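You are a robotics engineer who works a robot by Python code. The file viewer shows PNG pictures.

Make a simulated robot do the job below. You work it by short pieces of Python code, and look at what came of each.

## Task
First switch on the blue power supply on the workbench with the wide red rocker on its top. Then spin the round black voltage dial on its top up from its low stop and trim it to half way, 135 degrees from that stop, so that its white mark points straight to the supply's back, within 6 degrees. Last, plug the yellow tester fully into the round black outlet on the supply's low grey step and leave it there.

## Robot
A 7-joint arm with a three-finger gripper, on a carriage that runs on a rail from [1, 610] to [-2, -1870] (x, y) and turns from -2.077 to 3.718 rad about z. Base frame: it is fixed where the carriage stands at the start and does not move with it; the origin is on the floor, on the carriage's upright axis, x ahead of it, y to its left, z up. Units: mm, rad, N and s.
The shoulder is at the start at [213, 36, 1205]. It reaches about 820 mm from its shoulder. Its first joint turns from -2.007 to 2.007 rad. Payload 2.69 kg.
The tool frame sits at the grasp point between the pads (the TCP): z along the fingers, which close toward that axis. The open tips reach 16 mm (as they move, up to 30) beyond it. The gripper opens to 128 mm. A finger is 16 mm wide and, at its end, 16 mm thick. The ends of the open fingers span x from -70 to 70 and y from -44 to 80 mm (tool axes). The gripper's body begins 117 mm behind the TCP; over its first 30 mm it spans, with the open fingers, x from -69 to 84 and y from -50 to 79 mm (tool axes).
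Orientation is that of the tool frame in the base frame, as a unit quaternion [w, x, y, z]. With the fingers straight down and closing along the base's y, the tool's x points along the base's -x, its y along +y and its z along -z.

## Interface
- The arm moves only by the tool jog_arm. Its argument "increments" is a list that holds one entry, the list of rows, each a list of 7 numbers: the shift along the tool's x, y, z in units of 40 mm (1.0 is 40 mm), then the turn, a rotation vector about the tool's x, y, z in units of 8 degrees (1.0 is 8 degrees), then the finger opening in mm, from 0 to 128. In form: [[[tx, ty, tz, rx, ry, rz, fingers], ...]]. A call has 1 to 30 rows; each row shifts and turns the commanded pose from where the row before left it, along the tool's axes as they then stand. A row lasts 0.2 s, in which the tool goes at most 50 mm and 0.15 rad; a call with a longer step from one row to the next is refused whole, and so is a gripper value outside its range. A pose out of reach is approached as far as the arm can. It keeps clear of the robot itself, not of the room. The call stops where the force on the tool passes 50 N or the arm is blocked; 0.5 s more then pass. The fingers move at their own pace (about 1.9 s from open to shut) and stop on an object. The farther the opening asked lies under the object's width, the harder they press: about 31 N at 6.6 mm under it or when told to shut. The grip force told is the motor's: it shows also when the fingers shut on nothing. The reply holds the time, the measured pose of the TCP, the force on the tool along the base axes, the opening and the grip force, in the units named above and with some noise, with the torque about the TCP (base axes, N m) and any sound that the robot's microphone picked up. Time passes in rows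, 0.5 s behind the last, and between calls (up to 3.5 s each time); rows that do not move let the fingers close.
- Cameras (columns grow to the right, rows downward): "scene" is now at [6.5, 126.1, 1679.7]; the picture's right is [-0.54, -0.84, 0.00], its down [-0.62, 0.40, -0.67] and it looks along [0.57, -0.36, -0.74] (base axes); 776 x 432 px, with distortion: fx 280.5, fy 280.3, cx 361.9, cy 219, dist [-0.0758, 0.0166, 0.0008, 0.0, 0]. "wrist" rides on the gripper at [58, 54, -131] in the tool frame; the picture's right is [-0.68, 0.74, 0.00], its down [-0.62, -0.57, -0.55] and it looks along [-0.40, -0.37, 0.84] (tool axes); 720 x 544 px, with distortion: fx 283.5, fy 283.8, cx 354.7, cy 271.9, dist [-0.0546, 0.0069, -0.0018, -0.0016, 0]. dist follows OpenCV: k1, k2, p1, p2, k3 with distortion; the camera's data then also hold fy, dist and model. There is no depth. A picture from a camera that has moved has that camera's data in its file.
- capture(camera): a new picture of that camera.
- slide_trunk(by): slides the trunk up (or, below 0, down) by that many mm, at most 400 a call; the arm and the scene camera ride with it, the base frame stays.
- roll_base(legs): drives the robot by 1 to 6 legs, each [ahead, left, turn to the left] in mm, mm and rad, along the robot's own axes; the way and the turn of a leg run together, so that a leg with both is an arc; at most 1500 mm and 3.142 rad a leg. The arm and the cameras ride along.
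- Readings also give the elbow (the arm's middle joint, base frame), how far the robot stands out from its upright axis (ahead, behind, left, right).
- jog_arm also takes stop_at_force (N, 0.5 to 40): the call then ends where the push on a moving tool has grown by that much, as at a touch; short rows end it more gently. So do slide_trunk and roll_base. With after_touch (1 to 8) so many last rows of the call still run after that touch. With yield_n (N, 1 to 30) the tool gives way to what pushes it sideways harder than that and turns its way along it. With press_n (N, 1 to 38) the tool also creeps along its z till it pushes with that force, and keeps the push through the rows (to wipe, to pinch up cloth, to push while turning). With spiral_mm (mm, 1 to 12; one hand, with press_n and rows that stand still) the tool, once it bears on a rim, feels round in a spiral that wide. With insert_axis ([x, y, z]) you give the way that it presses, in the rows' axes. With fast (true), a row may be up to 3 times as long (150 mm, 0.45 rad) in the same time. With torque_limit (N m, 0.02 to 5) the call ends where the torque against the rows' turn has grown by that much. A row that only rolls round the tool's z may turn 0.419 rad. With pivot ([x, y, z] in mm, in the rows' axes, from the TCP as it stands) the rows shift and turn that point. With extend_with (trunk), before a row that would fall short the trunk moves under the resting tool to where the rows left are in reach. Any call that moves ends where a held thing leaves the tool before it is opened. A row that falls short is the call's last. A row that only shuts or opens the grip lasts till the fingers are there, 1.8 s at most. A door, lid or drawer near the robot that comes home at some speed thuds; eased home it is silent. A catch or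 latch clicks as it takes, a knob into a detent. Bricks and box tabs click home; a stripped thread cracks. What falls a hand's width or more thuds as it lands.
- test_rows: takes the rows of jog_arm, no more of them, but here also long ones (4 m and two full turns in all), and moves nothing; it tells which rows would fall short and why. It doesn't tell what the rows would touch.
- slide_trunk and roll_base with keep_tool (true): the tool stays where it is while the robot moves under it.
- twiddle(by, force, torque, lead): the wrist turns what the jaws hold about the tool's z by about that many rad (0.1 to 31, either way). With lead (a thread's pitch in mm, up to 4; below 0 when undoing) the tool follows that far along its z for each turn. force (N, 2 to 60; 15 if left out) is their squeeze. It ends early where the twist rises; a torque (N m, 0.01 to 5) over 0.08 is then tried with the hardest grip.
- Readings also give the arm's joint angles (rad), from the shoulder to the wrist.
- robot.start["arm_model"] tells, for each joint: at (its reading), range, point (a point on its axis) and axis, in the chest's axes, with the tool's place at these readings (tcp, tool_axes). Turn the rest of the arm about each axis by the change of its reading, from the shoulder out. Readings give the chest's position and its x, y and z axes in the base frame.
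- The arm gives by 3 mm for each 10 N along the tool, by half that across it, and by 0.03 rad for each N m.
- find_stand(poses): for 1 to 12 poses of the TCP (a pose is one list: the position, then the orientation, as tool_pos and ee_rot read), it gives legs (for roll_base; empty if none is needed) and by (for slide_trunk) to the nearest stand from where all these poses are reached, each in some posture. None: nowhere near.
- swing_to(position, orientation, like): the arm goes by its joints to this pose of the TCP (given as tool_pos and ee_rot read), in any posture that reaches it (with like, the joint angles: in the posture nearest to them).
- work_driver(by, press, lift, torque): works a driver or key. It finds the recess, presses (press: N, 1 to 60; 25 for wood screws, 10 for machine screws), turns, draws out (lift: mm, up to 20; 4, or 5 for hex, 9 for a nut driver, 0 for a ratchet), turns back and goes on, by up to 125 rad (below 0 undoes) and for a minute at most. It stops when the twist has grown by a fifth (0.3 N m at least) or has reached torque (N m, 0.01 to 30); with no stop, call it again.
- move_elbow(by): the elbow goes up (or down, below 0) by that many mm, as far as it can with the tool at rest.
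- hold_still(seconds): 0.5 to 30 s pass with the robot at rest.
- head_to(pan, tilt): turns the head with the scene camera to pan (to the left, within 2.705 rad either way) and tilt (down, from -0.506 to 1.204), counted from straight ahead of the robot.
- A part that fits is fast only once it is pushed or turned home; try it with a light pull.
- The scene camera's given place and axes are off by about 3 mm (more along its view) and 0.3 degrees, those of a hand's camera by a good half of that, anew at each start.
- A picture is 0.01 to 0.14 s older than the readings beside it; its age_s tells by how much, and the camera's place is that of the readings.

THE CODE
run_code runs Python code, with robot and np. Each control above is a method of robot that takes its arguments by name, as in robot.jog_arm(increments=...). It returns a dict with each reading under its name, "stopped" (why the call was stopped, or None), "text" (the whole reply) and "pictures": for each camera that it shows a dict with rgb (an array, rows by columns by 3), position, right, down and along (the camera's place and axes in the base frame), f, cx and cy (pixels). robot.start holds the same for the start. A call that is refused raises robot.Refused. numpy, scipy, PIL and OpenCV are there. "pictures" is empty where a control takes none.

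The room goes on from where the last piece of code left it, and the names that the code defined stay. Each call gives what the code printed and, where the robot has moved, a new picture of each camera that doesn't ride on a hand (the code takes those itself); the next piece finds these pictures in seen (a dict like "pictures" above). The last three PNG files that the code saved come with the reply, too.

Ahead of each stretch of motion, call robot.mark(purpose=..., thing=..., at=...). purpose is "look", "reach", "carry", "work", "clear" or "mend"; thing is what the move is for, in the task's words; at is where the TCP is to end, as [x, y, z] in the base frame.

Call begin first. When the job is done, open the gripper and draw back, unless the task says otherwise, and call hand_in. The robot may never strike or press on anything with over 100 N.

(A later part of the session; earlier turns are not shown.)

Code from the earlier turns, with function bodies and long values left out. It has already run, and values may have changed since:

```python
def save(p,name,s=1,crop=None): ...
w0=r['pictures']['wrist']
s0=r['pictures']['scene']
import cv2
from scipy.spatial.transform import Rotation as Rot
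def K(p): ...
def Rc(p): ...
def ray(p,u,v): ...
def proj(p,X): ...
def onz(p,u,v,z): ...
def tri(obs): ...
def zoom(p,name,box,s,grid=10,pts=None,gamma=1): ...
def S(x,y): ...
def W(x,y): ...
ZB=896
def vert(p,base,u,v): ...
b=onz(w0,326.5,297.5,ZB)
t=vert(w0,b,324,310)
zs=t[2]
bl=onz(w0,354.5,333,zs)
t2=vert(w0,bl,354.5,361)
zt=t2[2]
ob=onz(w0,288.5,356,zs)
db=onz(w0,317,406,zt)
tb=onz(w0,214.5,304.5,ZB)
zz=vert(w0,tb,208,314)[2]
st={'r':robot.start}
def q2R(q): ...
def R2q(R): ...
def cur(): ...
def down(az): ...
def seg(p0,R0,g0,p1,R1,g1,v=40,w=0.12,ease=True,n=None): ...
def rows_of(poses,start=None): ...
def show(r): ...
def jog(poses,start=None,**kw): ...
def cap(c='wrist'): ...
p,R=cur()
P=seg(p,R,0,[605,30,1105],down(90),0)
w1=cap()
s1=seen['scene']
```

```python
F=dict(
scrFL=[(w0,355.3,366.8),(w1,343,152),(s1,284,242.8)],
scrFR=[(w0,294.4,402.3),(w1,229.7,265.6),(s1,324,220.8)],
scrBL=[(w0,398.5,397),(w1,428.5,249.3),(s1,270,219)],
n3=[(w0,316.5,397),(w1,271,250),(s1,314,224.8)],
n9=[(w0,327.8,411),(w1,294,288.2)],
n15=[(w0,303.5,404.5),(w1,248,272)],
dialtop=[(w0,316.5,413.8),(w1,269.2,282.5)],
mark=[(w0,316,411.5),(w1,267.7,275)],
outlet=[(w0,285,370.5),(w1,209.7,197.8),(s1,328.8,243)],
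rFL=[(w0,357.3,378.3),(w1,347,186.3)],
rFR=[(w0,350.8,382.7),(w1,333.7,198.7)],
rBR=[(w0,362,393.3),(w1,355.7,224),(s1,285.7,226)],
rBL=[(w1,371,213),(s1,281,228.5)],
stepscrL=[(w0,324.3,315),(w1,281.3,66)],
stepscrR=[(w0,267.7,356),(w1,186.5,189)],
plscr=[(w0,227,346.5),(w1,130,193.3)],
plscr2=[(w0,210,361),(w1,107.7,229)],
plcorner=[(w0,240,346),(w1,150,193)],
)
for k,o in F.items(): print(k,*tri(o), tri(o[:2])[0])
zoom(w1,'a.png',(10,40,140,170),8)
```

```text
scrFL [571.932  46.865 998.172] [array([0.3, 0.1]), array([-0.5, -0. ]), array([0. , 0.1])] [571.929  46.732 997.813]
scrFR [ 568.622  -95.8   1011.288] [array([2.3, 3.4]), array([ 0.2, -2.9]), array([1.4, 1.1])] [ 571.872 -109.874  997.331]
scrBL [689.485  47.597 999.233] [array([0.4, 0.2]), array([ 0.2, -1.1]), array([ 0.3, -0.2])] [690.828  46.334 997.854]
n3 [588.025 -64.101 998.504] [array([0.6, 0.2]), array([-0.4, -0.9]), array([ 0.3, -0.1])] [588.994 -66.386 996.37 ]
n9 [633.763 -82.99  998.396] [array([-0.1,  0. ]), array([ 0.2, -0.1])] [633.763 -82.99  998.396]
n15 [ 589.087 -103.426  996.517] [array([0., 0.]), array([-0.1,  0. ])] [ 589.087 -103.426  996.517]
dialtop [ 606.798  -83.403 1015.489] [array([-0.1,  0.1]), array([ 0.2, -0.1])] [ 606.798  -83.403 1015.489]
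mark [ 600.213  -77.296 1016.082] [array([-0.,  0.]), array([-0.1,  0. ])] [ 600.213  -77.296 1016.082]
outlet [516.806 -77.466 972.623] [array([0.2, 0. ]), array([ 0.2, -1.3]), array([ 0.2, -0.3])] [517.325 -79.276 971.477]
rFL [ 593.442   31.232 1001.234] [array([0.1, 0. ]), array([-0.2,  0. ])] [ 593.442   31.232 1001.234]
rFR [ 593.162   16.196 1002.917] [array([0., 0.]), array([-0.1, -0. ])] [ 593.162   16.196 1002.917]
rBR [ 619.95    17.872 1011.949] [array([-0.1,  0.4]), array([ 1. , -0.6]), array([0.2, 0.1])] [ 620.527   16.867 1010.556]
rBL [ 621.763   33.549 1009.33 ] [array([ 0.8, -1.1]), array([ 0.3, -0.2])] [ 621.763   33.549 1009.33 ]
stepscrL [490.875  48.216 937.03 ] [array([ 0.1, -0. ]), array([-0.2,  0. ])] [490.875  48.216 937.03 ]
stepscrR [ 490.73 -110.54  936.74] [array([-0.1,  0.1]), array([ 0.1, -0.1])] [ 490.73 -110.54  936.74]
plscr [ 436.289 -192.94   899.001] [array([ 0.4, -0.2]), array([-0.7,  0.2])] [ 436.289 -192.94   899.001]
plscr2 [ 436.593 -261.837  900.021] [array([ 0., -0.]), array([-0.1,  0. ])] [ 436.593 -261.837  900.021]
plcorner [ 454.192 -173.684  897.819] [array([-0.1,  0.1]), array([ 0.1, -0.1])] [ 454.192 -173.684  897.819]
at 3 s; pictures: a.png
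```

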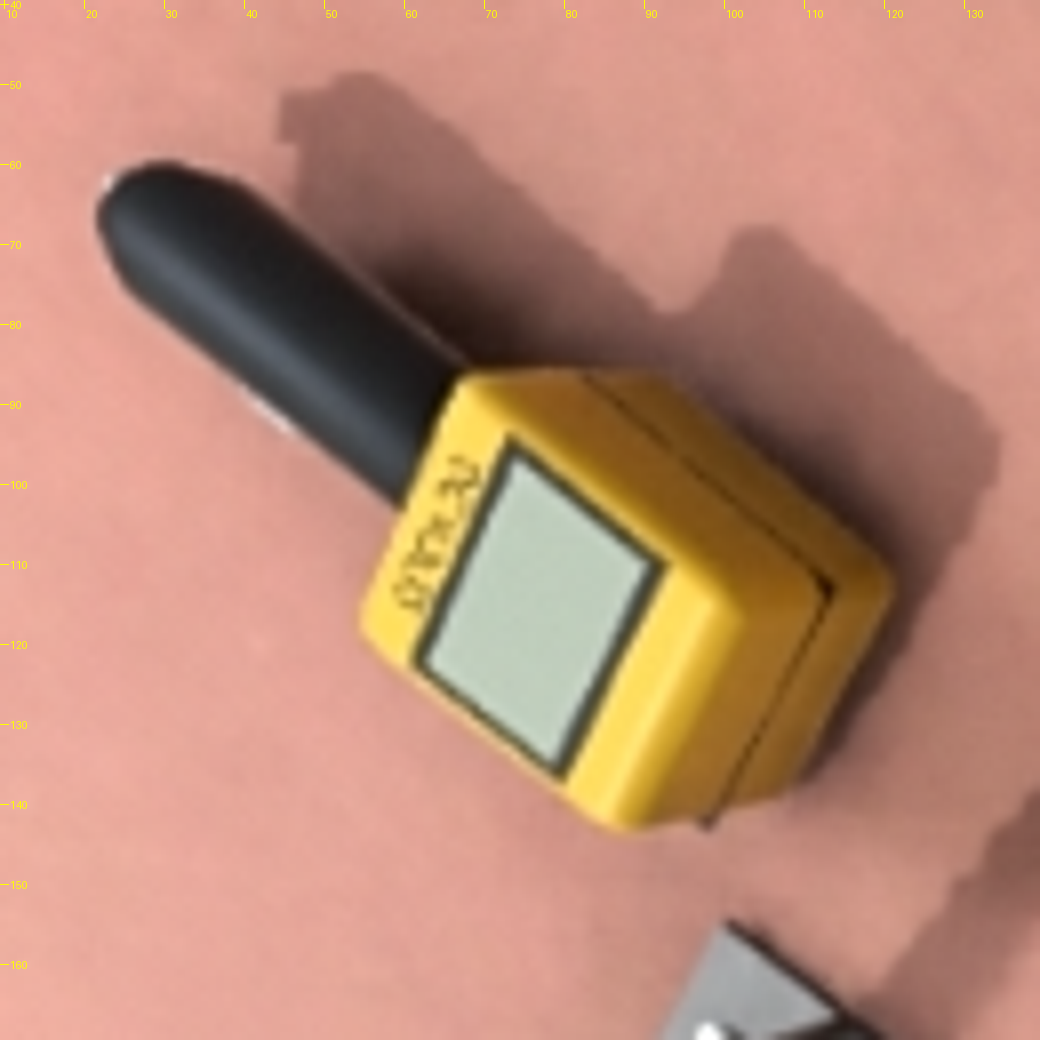

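```python
p,R=cur()
for (u,v),c in [((366,219.5),(0,9.3)),((338,224.3),(8.05,-4.65))]:
    o,d=ray(w1,u,v)
    for z in range(10,30,2):
        X=p+R.apply([c[0],c[1],z]); print(z, round(np.linalg.norm(np.cross(X-o,d)),1),end='; ')
    print()
print(proj(s1,[p+R.apply([0,0,z]) for z in (0,16,24,30)]))
T=dict(
d1=[(w0,211.7,317.7),(w1,73.3,93.7)],
d2=[(w0,220.7,323.8),(w1,93,110)],
d3=[(w0,210,332.8),(w1,79.8,137.3)],
d4=[(w0,201.5,327.2),(w1,60.8,122.3)],
tip=[(w0,184.2,301.4),(w1,23.3,62.6),(s0,378.9,293)],
)
for k,o in T.items(): print(k,*tri(o))
```

```text
10 12.2; 12 11.4; 14 10.6; 16 9.9; 18 9.1; 20 8.3; 22 7.5; 24 6.8; 26 6.0; 28 5.2; 
10 12.8; 12 12.0; 14 11.2; 16 10.4; 18 9.6; 20 8.9; 22 8.1; 24 7.4; 26 6.7; 28 5.9; 
[[277.483 210.023]
 [278.683 213.818]
 [279.271 215.675]
 [279.707 217.05 ]]
d1 [ 363.74  -112.736  929.153] [array([-0.1,  0.1]), array([ 0.2, -0.1])]
d2 [ 383.101 -113.042  929.234] [array([0., 0.]), array([-0.1, -0. ])]
d3 [ 382.433 -149.473  928.347] [array([ 0.1, -0. ]), array([-0.2,  0. ])]
d4 [ 363.622 -148.291  929.08 ] [array([-0.1,  0.1]), array([ 0.2, -0.1])]
tip [ 311.25  -129.331  916.712] [array([-0. , -0.1]), array([ 0. , -0.2]), array([ 0. , -0.1])]
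at 3 s; pictures: none, as the robot has not moved
```

```python
p,R=cur()
robot.mark(purpose='reach',thing='wide red rocker',at=[625.5,28.6,1045])
jog(seg(p,R,0,[625.5,28.6,1045],down(90),0,v=25))
w2=cap(); zoom(w2,'a.png',(270,140,450,300),6)
p,R=cur()
robot.mark(purpose='work',thing='wide red rocker',at=[625.5,28.6,1029])
jog(seg(p,R,0,[625.5,28.6,1027],down(90),0,v=2,ease=False),stop_at_force=10)
w3=cap(); zoom(w3,'b.png',(270,140,450,300),6)
zoom(cap('scene'),'c.png',(255,185,355,290),10)
```

```text
time: 4.0
tool_pos: [623.9, 27.6, 1046.1]
ee_rot: [-0.002, 0.001, 1.0, 0.002]
contact_force: [-0.4, -0.6, 0.2]
ft_torque: [-0.02, 0.02, -0.01]
grip_width: 2.6
finger_force: 30.4
joint angles: [0.239, -0.393, 0.668, 1.506, -0.304, 1.14, -0.157]
elbow: [415.4, -6.2, 1428.7]
joints allow a turn about the tool's z of: [3.316, -2.793]
trunk travel left (down, up): [-842.0, 148.0]
robot x, y, heading: [-0.2, -1.9, 0.005]
stands out: [694.0, 219.0, 820.0, 2080.0]
chest position: [-0.6, 0.3, 1224.9]
chest axes: [[1.0, 0.0, 0.0001], [0.0, 1.0, 0.0], [-0.0001, 0.0, 1.0]]
head pan, tilt: [-0.569, 0.834]
time: 6.4
tool_pos: [628.2, 30.2, 1034.9]
ee_rot: [0.0, 0.0, 1.0, 0.002]
contact_force: [2.4, -0.6, 3.3]
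ft_torque: [-0.03, -0.05, -0.02]
grip_width: 2.6
finger_force: 30.9
joint angles: [0.234, -0.391, 0.693, 1.503, -0.295, 1.107, -0.145]
elbow: [421.1, -5.9, 1422.3]
joints allow a turn about the tool's z of: [3.316, -2.793]
trunk travel left (down, up): [-842.0, 148.0]
robot x, y, heading: [-0.2, -1.9, 0.005]
stands out: [697.0, 219.0, 820.0, 2080.0]
chest position: [-0.7, 0.3, 1224.8]
chest axes: [[1.0, 0.0, 0.0001], [0.0, 1.0, 0.0], [-0.0001, 0.0, 1.0]]
head pan, tilt: [-0.571, 0.834]
heard: click
stopped in row 9: the force on the tool changed by as much as was asked; the commanded pose now lies on the row's line, as far along as the tool got
at 6 s; pictures: scene, a.png, b.png, c.png
```

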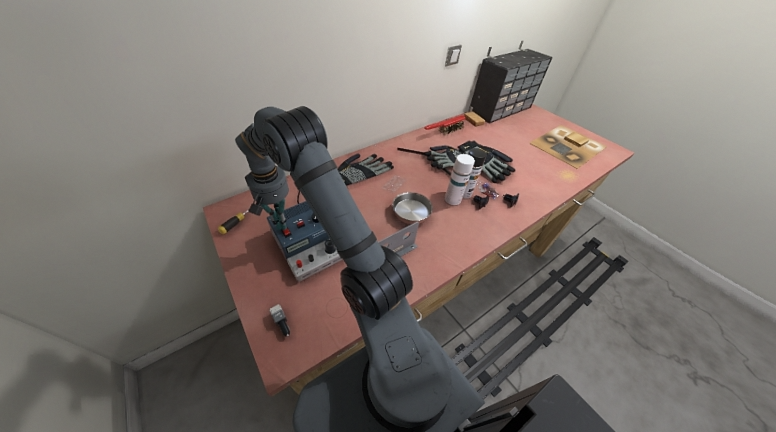

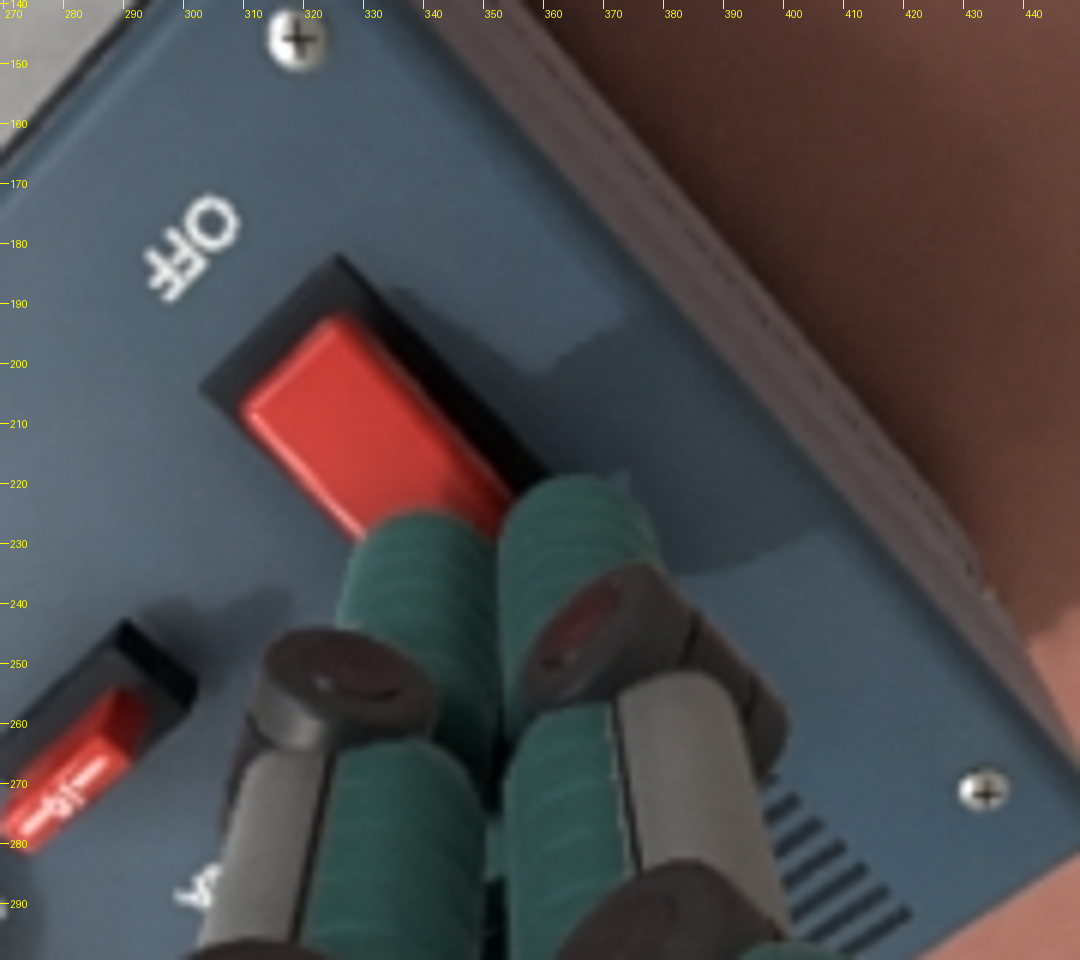

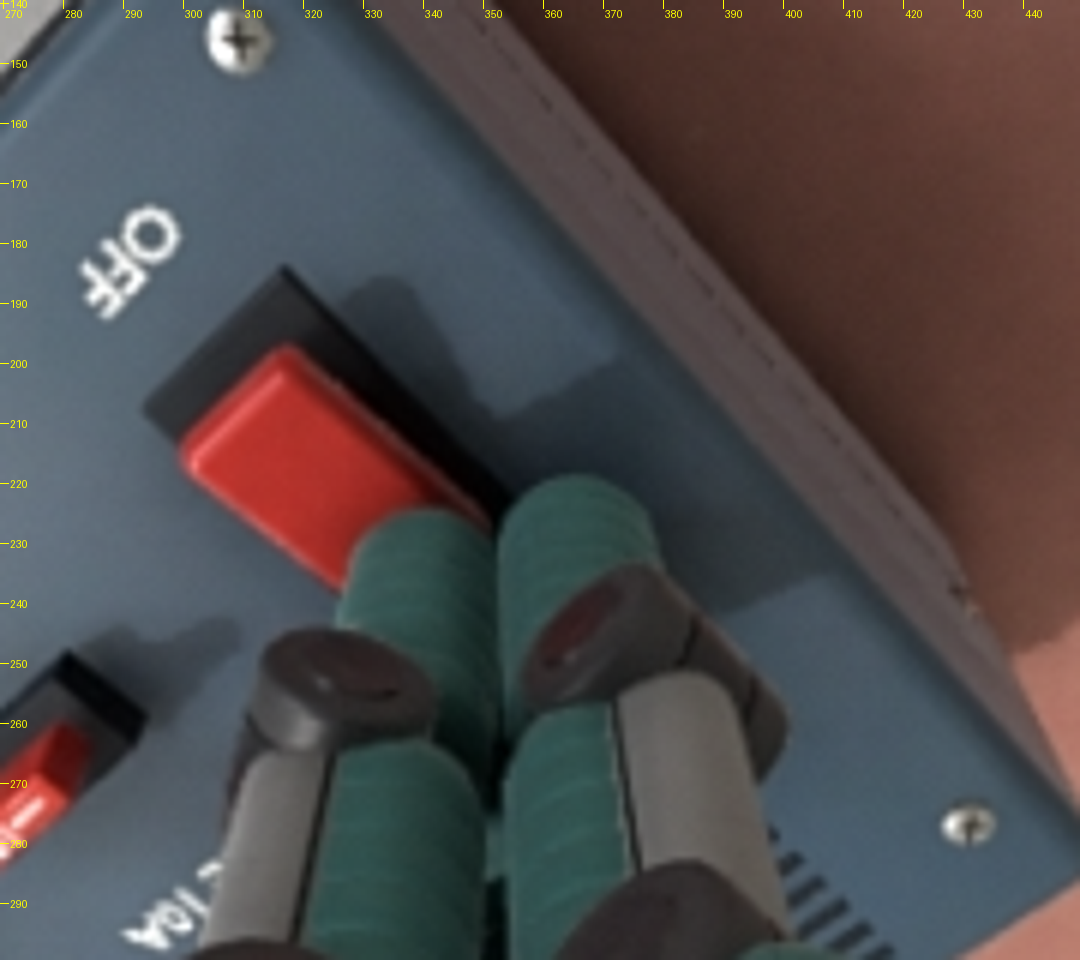

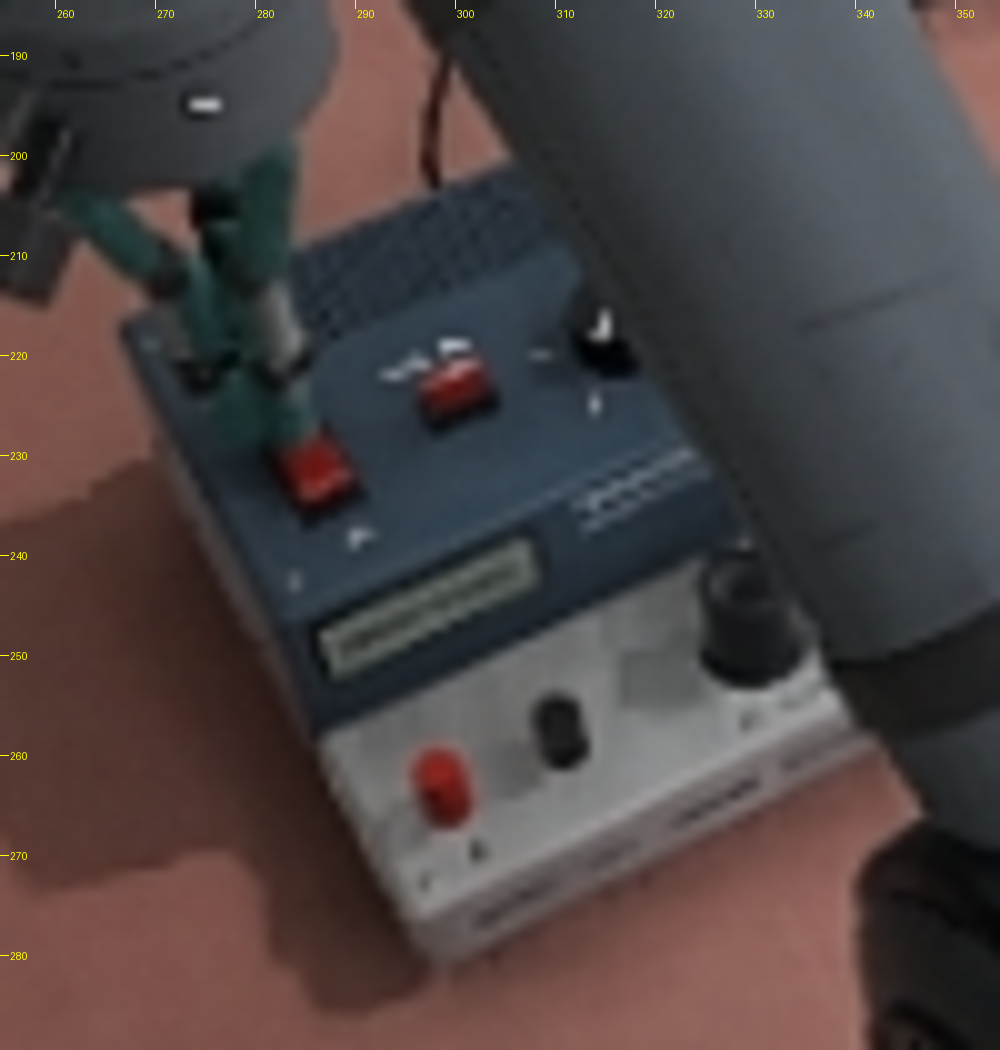

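```python
rs=[robot.capture(camera='wrist') for i in range(6)]
print(rs[0].keys()); print(rs[0]['text'])
for r in rs: print(r['pictures']['wrist']['position'],r['pictures']['wrist']['along'],r.get('tool_pos'),r.get('time'))
from scipy.interpolate import PchipInterpolator
from scipy.spatial.transform import Slerp
def path(keys,v=40,w=0.12):
    # keys: (p,R,g); one flowing path through them
    ps=np.array([k[0] for k in keys],float); Rs=Rot.concatenate([k[1] for k in keys]); gs=[k[2] for k in keys]
    d=[max(np.linalg.norm(ps[i+1]-ps[i])/v,(Rs[i].inv()*Rs[i+1]).magnitude()/w,.3) for i in range(len(keys)-1)]
    T=np.r_[0,np.cumsum(d)]; n=int(np.ceil(T[-1]+2))
    t=np.arange(n)+.5; wts=np.minimum(1,np.minimum(t,n-t)/2); s=np.clip(np.cumsum(wts)/wts.sum()*T[-1],0,T[-1])
    f=PchipInterpolator(T,ps); sl=Slerp(T,Rs)
    return [(f(k),sl(k),float(np.interp(k,T,gs))) for k in s]
cmd=(np.array([626.5,29,1034.5]),down(90))
P=path([(cmd[0],cmd[1],0),([625,24,1062],down(93),46),([612,-40,1074],down(110),46),([606.8,-83.6,1066],down(120),46)],v=30)
P=[(p,R,0 if i<1 else 46) for i,(p,R,g) in enumerate(P)]
for x in P: print(x[0],x[2])
robot.mark(purpose='reach',thing='round black voltage dial',at=[606.8,-83.6,1066])
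jog(P,start=cmd); cmd=P[-1][:2]
w4=cap(); save(w4,'a.png',2)
```

```text
dict_keys(['stopped', 'text', 'taken', 'pictures'])
taken
[ 569.1   83.3 1167.9] [ 0.404 -0.368 -0.837] None None
[ 569.1   83.3 1167.9] [ 0.404 -0.368 -0.837] None None
[ 569.1   83.3 1167.9] [ 0.404 -0.368 -0.837] None None
[ 569.1   83.3 1167.9] [ 0.404 -0.368 -0.837] None None
[ 569.1   83.3 1167.9] [ 0.404 -0.368 -0.837] None None
[ 569.1   83.3 1167.9] [ 0.404 -0.368 -0.837] None None
[ 626.272   28.531 1043.562] 0
[ 624.89    23.603 1062.423] 46
[ 620.381    4.178 1069.756] 46
[ 614.337  -26.02  1073.541] 46
[ 610.005  -54.403 1072.888] 46
[ 607.521  -76.154 1068.153] 46
[ 606.8  -83.6 1066. ] 46
time: 8.2
tool_pos: [605.6, -83.7, 1067.5]
ee_rot: [-0.002, -0.26, 0.966, 0.0]
contact_force: [0.1, 0.2, -0.2]
ft_torque: [-0.01, -0.02, -0.02]
grip_width: 45.5
finger_force: 0.2
joint angles: [0.436, -0.394, 0.59, 1.555, -0.319, 1.169, -0.888]
elbow: [391.0, -75.9, 1445.7]
joints allow a turn about the tool's z of: [4.189, -2.094]
trunk travel left (down, up): [-842.0, 148.0]
robot x, y, heading: [-0.2, -1.9, 0.005]
stands out: [674.0, 218.0, 820.0, 2080.0]
chest position: [-0.7, 0.3, 1224.9]
chest axes: [[1.0, 0.0, 0.0002], [0.0, 1.0, 0.0], [-0.0002, 0.0, 1.0]]
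head pan, tilt: [-0.571, 0.834]
at 8 s; pictures: scene, a.png
```

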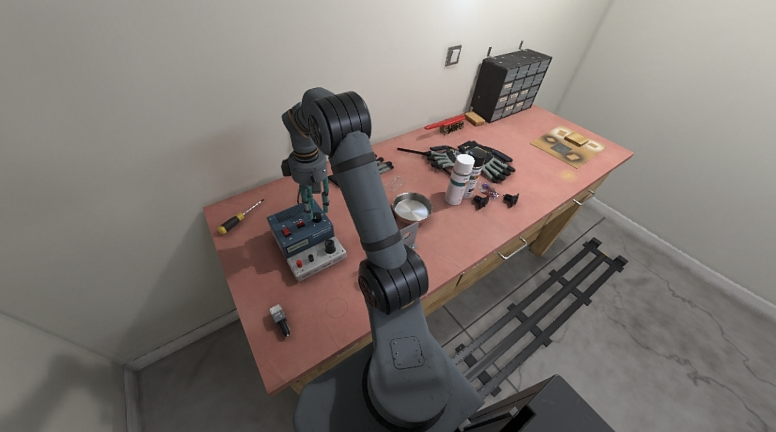

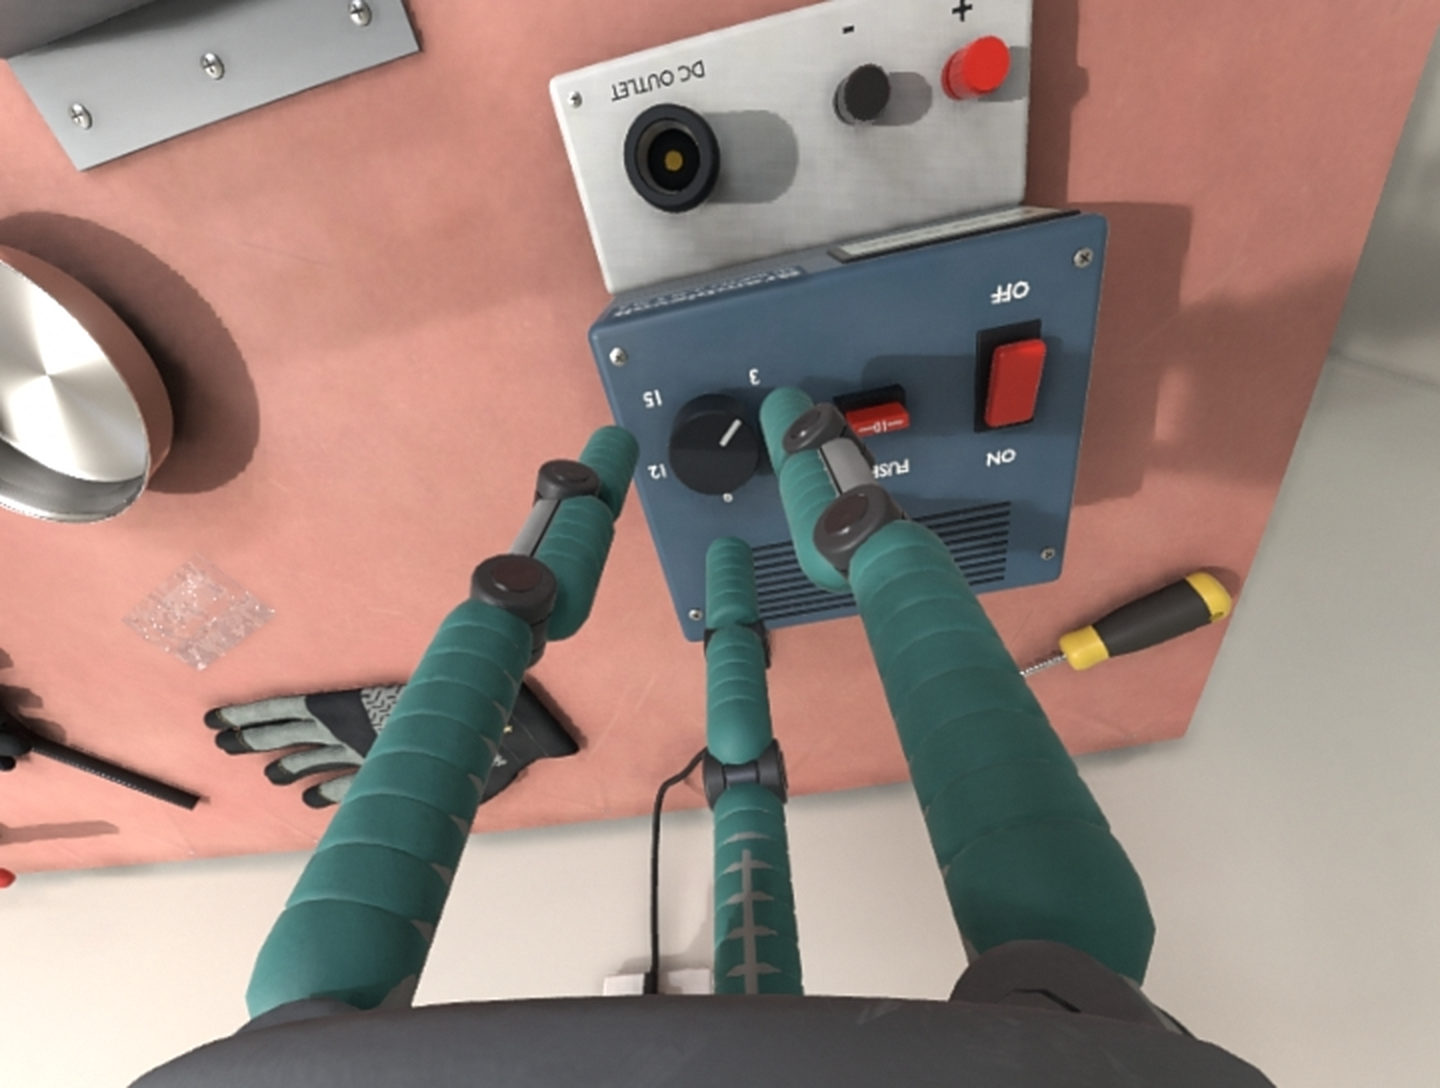

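```python
def circ(c,r,n=36): a=np.linspace(0,2*np.pi,n,endpoint=False); return np.array(c)+r*np.c_[np.cos(a),np.sin(a),0*a]
print(w4['position'])
zoom(w4,'a.png',(295,160,405,270),10,pts=proj(w4,circ([606.8,-83.5,1015.5],15)))
zoom(w4,'b.png',(275,25,385,135),10,pts=proj(w4,circ([517.3,-79.3,971.5],14)))
```

```text
[ 526.6  -65.4 1198.3]
at 8 s; pictures: a.png, b.png
```

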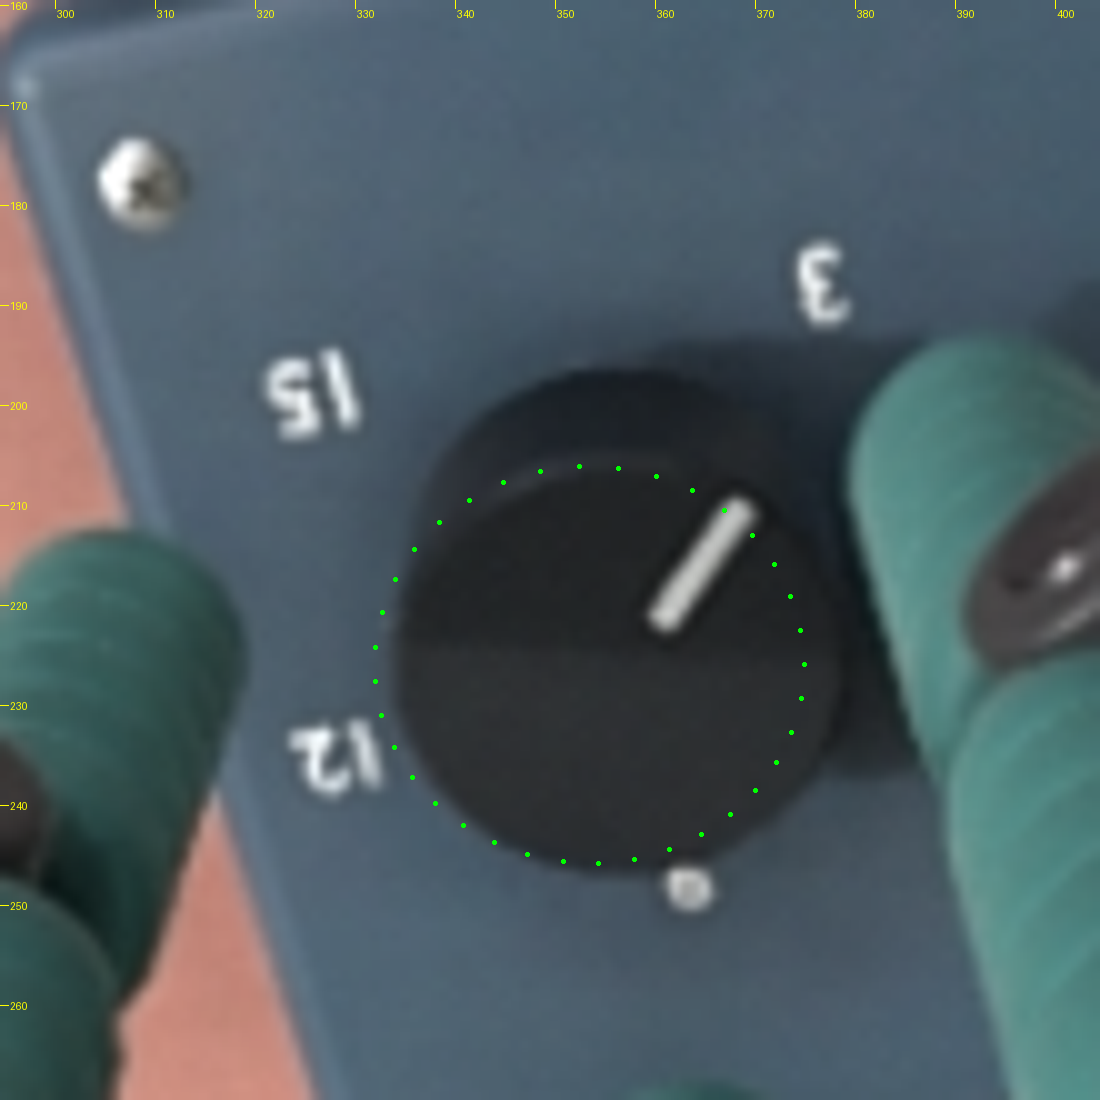

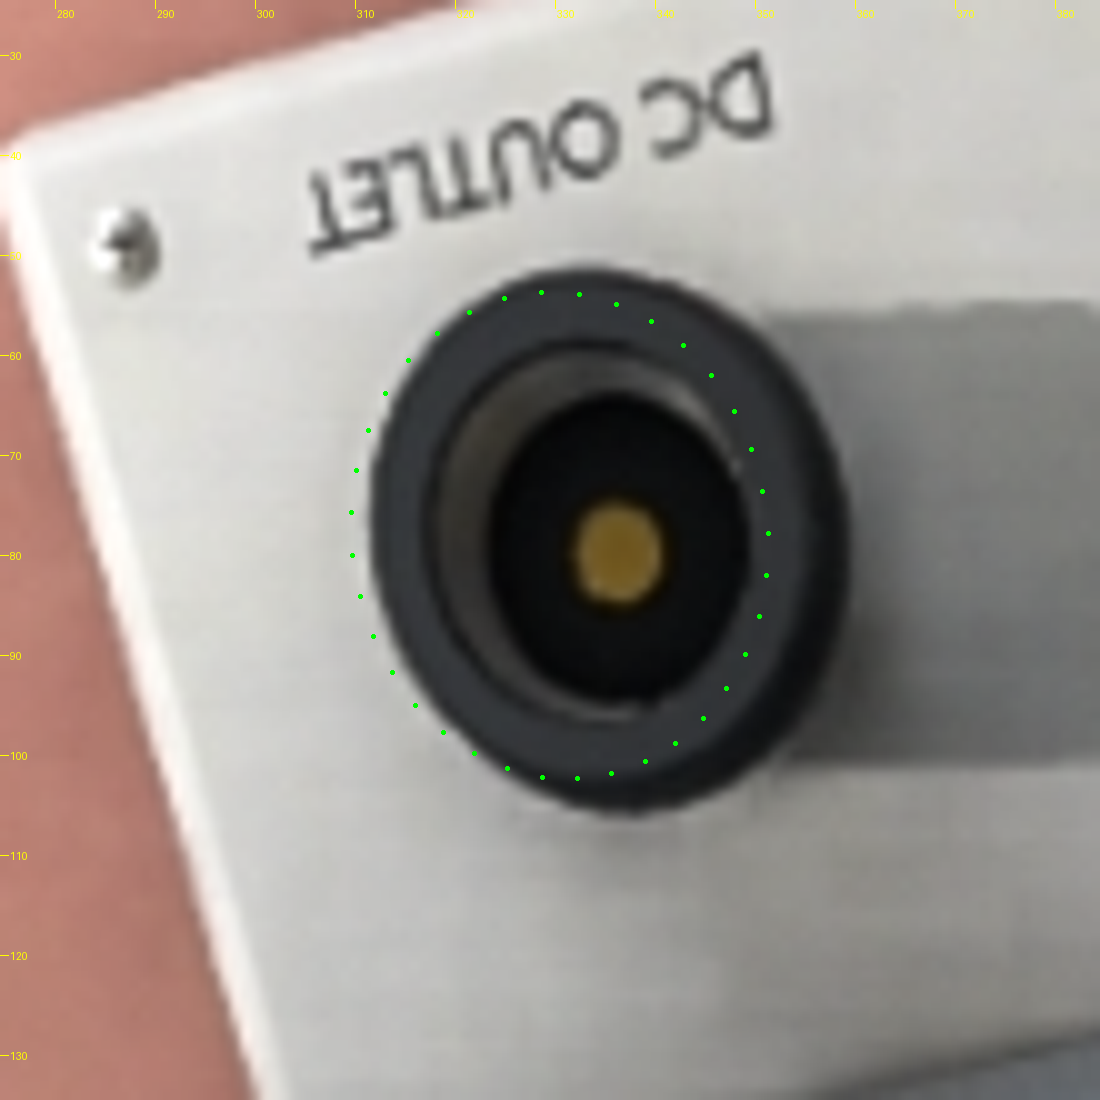

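```python
p,R=cur()
print('cam in tool',R.inv().apply(w4['position']-p), R.inv().apply(Rc(w4).T))
print(tri([(w0,316.5,413.8),(w1,269.2,282.5),(w4,356.1,226.8)]), onz(w4,356.1,226.8,1016))
print(proj(w4,[606.8,-83.5,1015.5]))
print(tri([(w0,285,370.5),(w1,209.7,197.8),(w4,333.2,78.3)]), onz(w4,333.2,78.3,972))
a=onz(w4,361,221.3,1016.5); b=onz(w4,368.3,210.3,1016.5); print('mark az',np.degrees(np.arctan2(*(b-a)[1::-1])))
for u,v in [(308.7,177.8),(541,128.5),(523.7,276.7),(347.3,307)]: print(onz(w4,u,v,998))
def sph(pic,c,r):
    d=c-pic['position']; d/=np.linalg.norm(d); a=np.cross(d,[1,0,0]); a/=np.linalg.norm(a); b=np.cross(d,a)
    t=np.linspace(0,2*np.pi,24,endpoint=False); return proj(pic,c+r*(np.outer(np.cos(t),a)+np.outer(np.sin(t),b)))
pts=np.vstack([sph(w4,p+R.apply([30.75*np.cos(t),30.75*np.sin(t),22]),8) for t in np.radians([90,-30,210])])
zoom(w4,'a.png',(275,180,425,310),8,pts=pts)
p_,R_=np.array(robot.start['tool_pos']),q2R(robot.start['ee_rot'])
pts=np.vstack([sph(w0,p_+R_.apply([72*np.cos(t),72*np.sin(t),8]),8) for t in np.radians([90,-30,210])])
zoom(w0,'b.png',(180,120,520,400),4,pts=pts)
```

```text
cam in tool [  59.646   55.617 -130.513] [[-0.676  0.737 -0.004]
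 [-0.613 -0.566 -0.551]
 [-0.409 -0.37   0.834]]
(array([ 606.227,  -81.971, 1016.794]), [array([0.1, 0.3]), array([ 0.3, -0.5]), array([-0.7, -0.4])]) [ 606.978  -81.645 1016.   ]
[[353.466 226.804]]
(array([517.175, -77.958, 972.666]), [array([0.2, 0.3]), array([ 0.2, -0.7]), array([-0.9, -0.2])]) [517.393 -77.387 972.   ]
mark az 136.2750920897765
[ 571.557 -107.584  998.   ]
[572.28   50.051 998.   ]
[692.133  50.208 998.   ]
[ 691.178 -108.138  998.   ]
at 8 s; pictures: a.png, b.png
```

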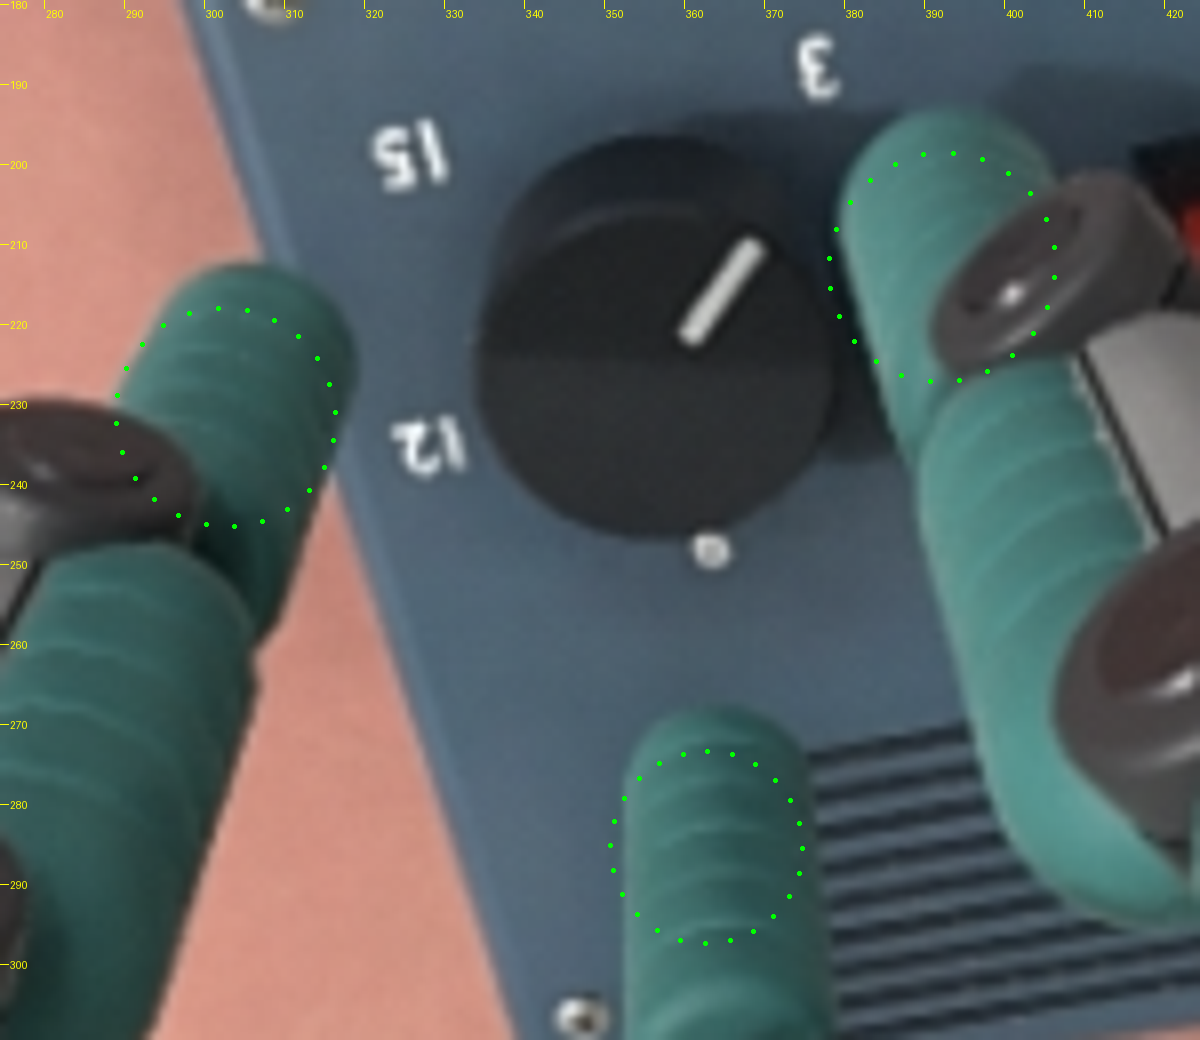

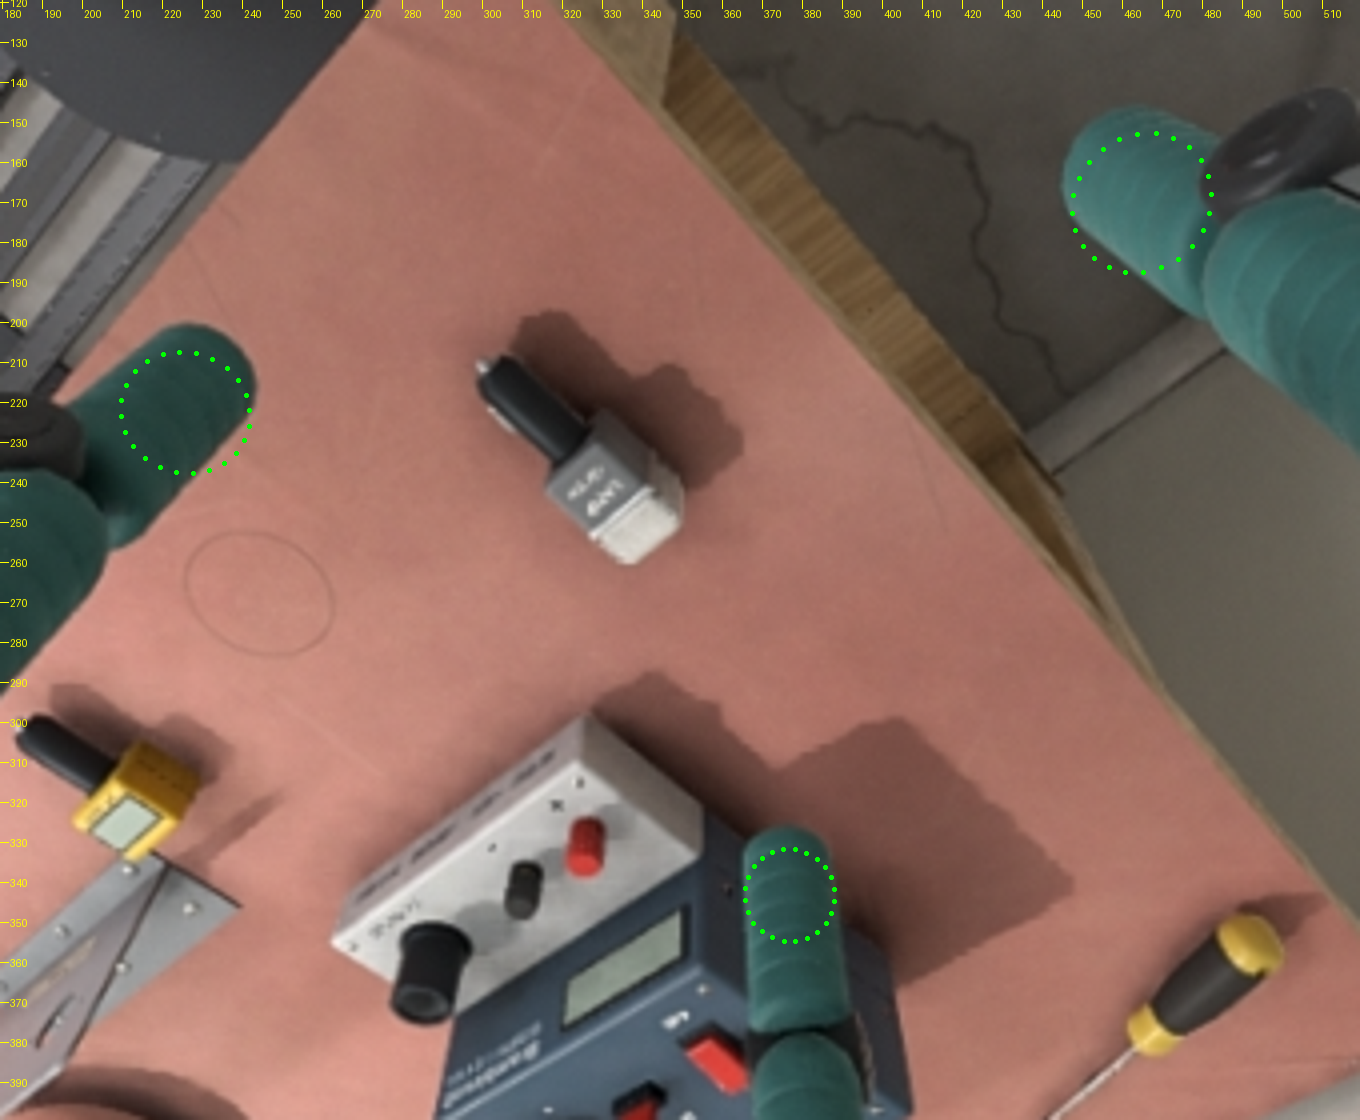

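```python
tp={'w4':cur()}
robot.mark(purpose='reach',thing='round black voltage dial',at=[606.5,-82.5,1032.5])
start=(np.array([606.1,-83.7,1067]),down(120))
P=seg(*start,46,[606.5,-82.5,1032.5],down(120),40,v=14)
P+= [(P[-1][0],P[-1][1],25)]*3
jog(P,start=start); cmd=P[-1][:2]
w5=cap(); tp['w5']=cur(); zoom(w5,'a.png',(275,180,435,320),7)
```

```text
time: 10.8
tool_pos: [606.8, -82.9, 1031.7]
ee_rot: [-0.001, -0.26, 0.966, 0.0]
contact_force: [-0.4, 0.6, -0.5]
mean force: [0.31, 0.22, -0.05]
ft_torque: [-0.01, -0.05, -0.02]
grip_width: 31.1
finger_force: 29.5
joint angles: [0.44, -0.403, 0.653, 1.6, -0.281, 1.04, -0.84]
elbow: [405.1, -74.5, 1430.9]
joints allow a turn about the tool's z of: [4.014, -2.094]
trunk travel left (down, up): [-842.0, 148.0]
robot x, y, heading: [-0.2, -1.9, 0.005]
stands out: [675.0, 219.0, 820.0, 2080.0]
chest position: [-0.3, 0.3, 1224.9]
chest axes: [[1.0, 0.0, -0.0002], [0.0, 1.0, 0.0], [0.0002, 0.0, 1.0]]
head pan, tilt: [-0.569, 0.834]
at 11 s; pictures: scene, a.png
```

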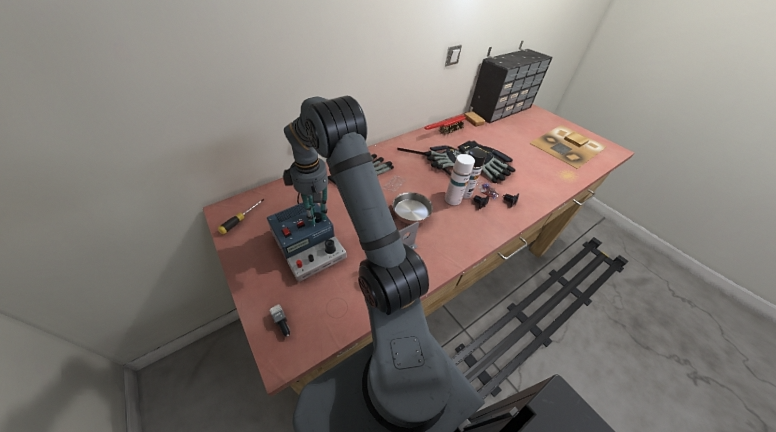

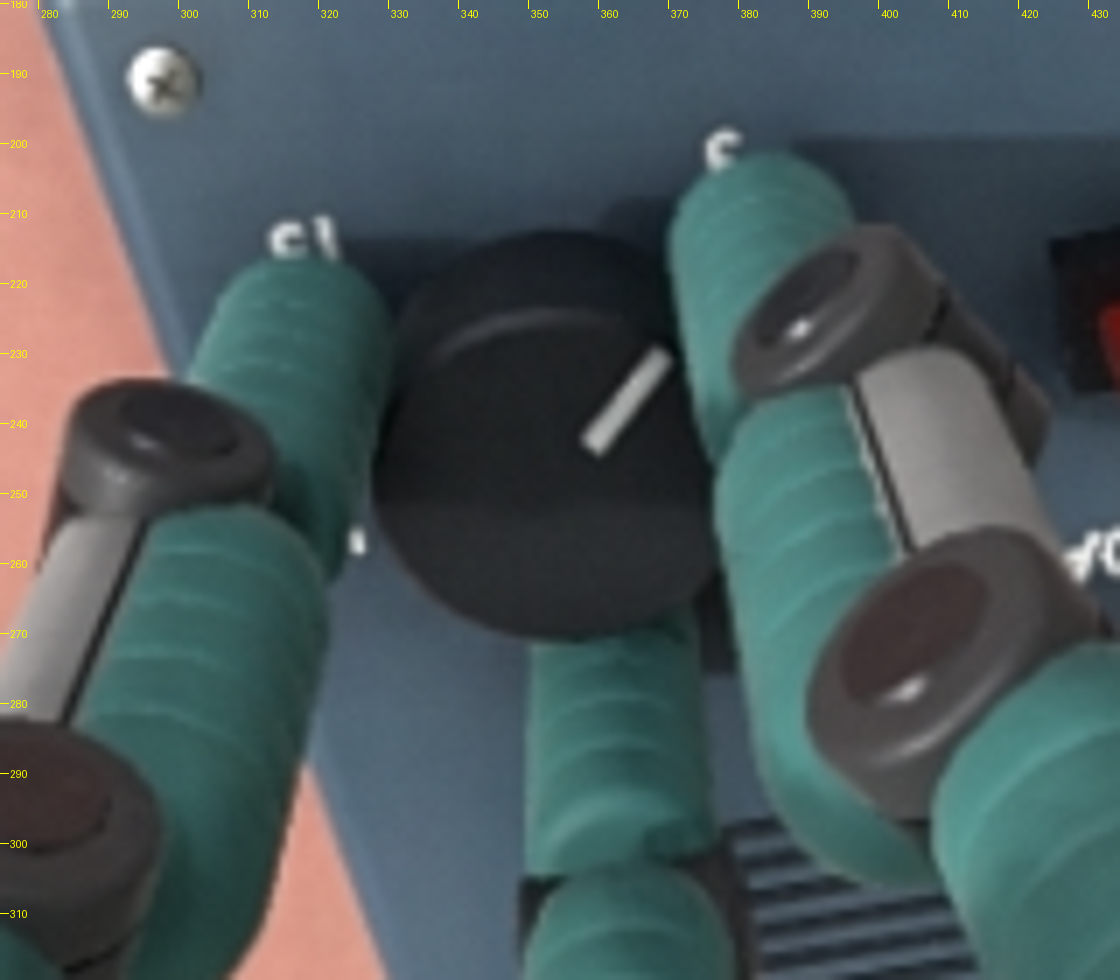

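```python
def mark_az(pic,c=(606.6,-82.6),z=1016.5):
    g=np.arange(-17,17.01,.1); X,Y=np.meshgrid(g,g)
    uv=proj(pic,np.c_[X.ravel()+c[0],Y.ravel()+c[1],np.full(X.size,z)]).astype('float32')
    im=cv2.remap(pic['rgb'].astype('float32'),uv[:,0].reshape(X.shape),uv[:,1].reshape(X.shape),cv2.INTER_LINEAR)
    v=im.min(2); inn=np.hypot(X,Y)<15.5
    m=(v>0.6*v[inn].max())&inn&(im.max(2)-v<25)
    n,lab,stats,_=cv2.connectedComponentsWithStats(m.astype('uint8')); m=lab==1+np.argmax(stats[1:,4])
    pts=np.c_[X[m],Y[m]]; mu=pts.mean(0); e=np.linalg.eigh(np.cov(pts.T))[1][:,1]; e*=np.sign(e@mu)
    return np.degrees(np.arctan2(e[1],e[0])),np.degrees(np.arctan2(mu[1],mu[0])),mu
print(mark_az(w1),mark_az(w4),mark_az(w5))
robot.mark(purpose='work',thing='round black voltage dial',at=[606.5,-82.5,1032.5])
P=seg(*cmd,25,cmd[0],down(120-134),25,w=0.22)
jog(P,start=cmd,torque_limit=0.8); cmd=P[-1][:2]
w6=cap(); tp['w6']=cur(); save(w6,'a.png',2); print(mark_az(w6))
```

```text
(np.float64(134.38328943540674), np.float64(138.42190791096263), array([-6.302,  5.591])) (np.float64(135.09088772810293), np.float64(127.46945501387421), array([-6.316,  8.241])) (np.float64(133.47257529531925), np.float64(137.47764605970173), array([-7.043,  6.459]))
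time: 13.9
tool_pos: [607.1, -83.1, 1031.7]
ee_rot: [-0.002, 0.788, 0.616, -0.001]
contact_force: [-1.0, -1.9, 0.0]
ft_torque: [-0.15, -0.19, 0.01]
grip_width: 31.1
finger_force: 29.1
joint angles: [0.162, -0.019, 0.627, 1.653, -0.271, 1.009, 1.4]
elbow: [412.1, -52.8, 1436.1]
joints allow a turn about the tool's z of: [1.745, -4.538]
trunk travel left (down, up): [-842.0, 148.0]
robot x, y, heading: [-0.2, -1.9, 0.005]
stands out: [699.0, 218.0, 820.0, 2080.0]
chest position: [-0.2, 0.0, 1224.9]
chest axes: [[1.0, 0.0, -0.0002], [0.0, 1.0, 0.0002], [0.0002, -0.0002, 1.0]]
head pan, tilt: [-0.569, 0.834]
(np.float64(-0.7774910327093305), np.float64(3.780728371351966), array([7.684, 0.508]))
at 14 s; pictures: scene, a.png
```

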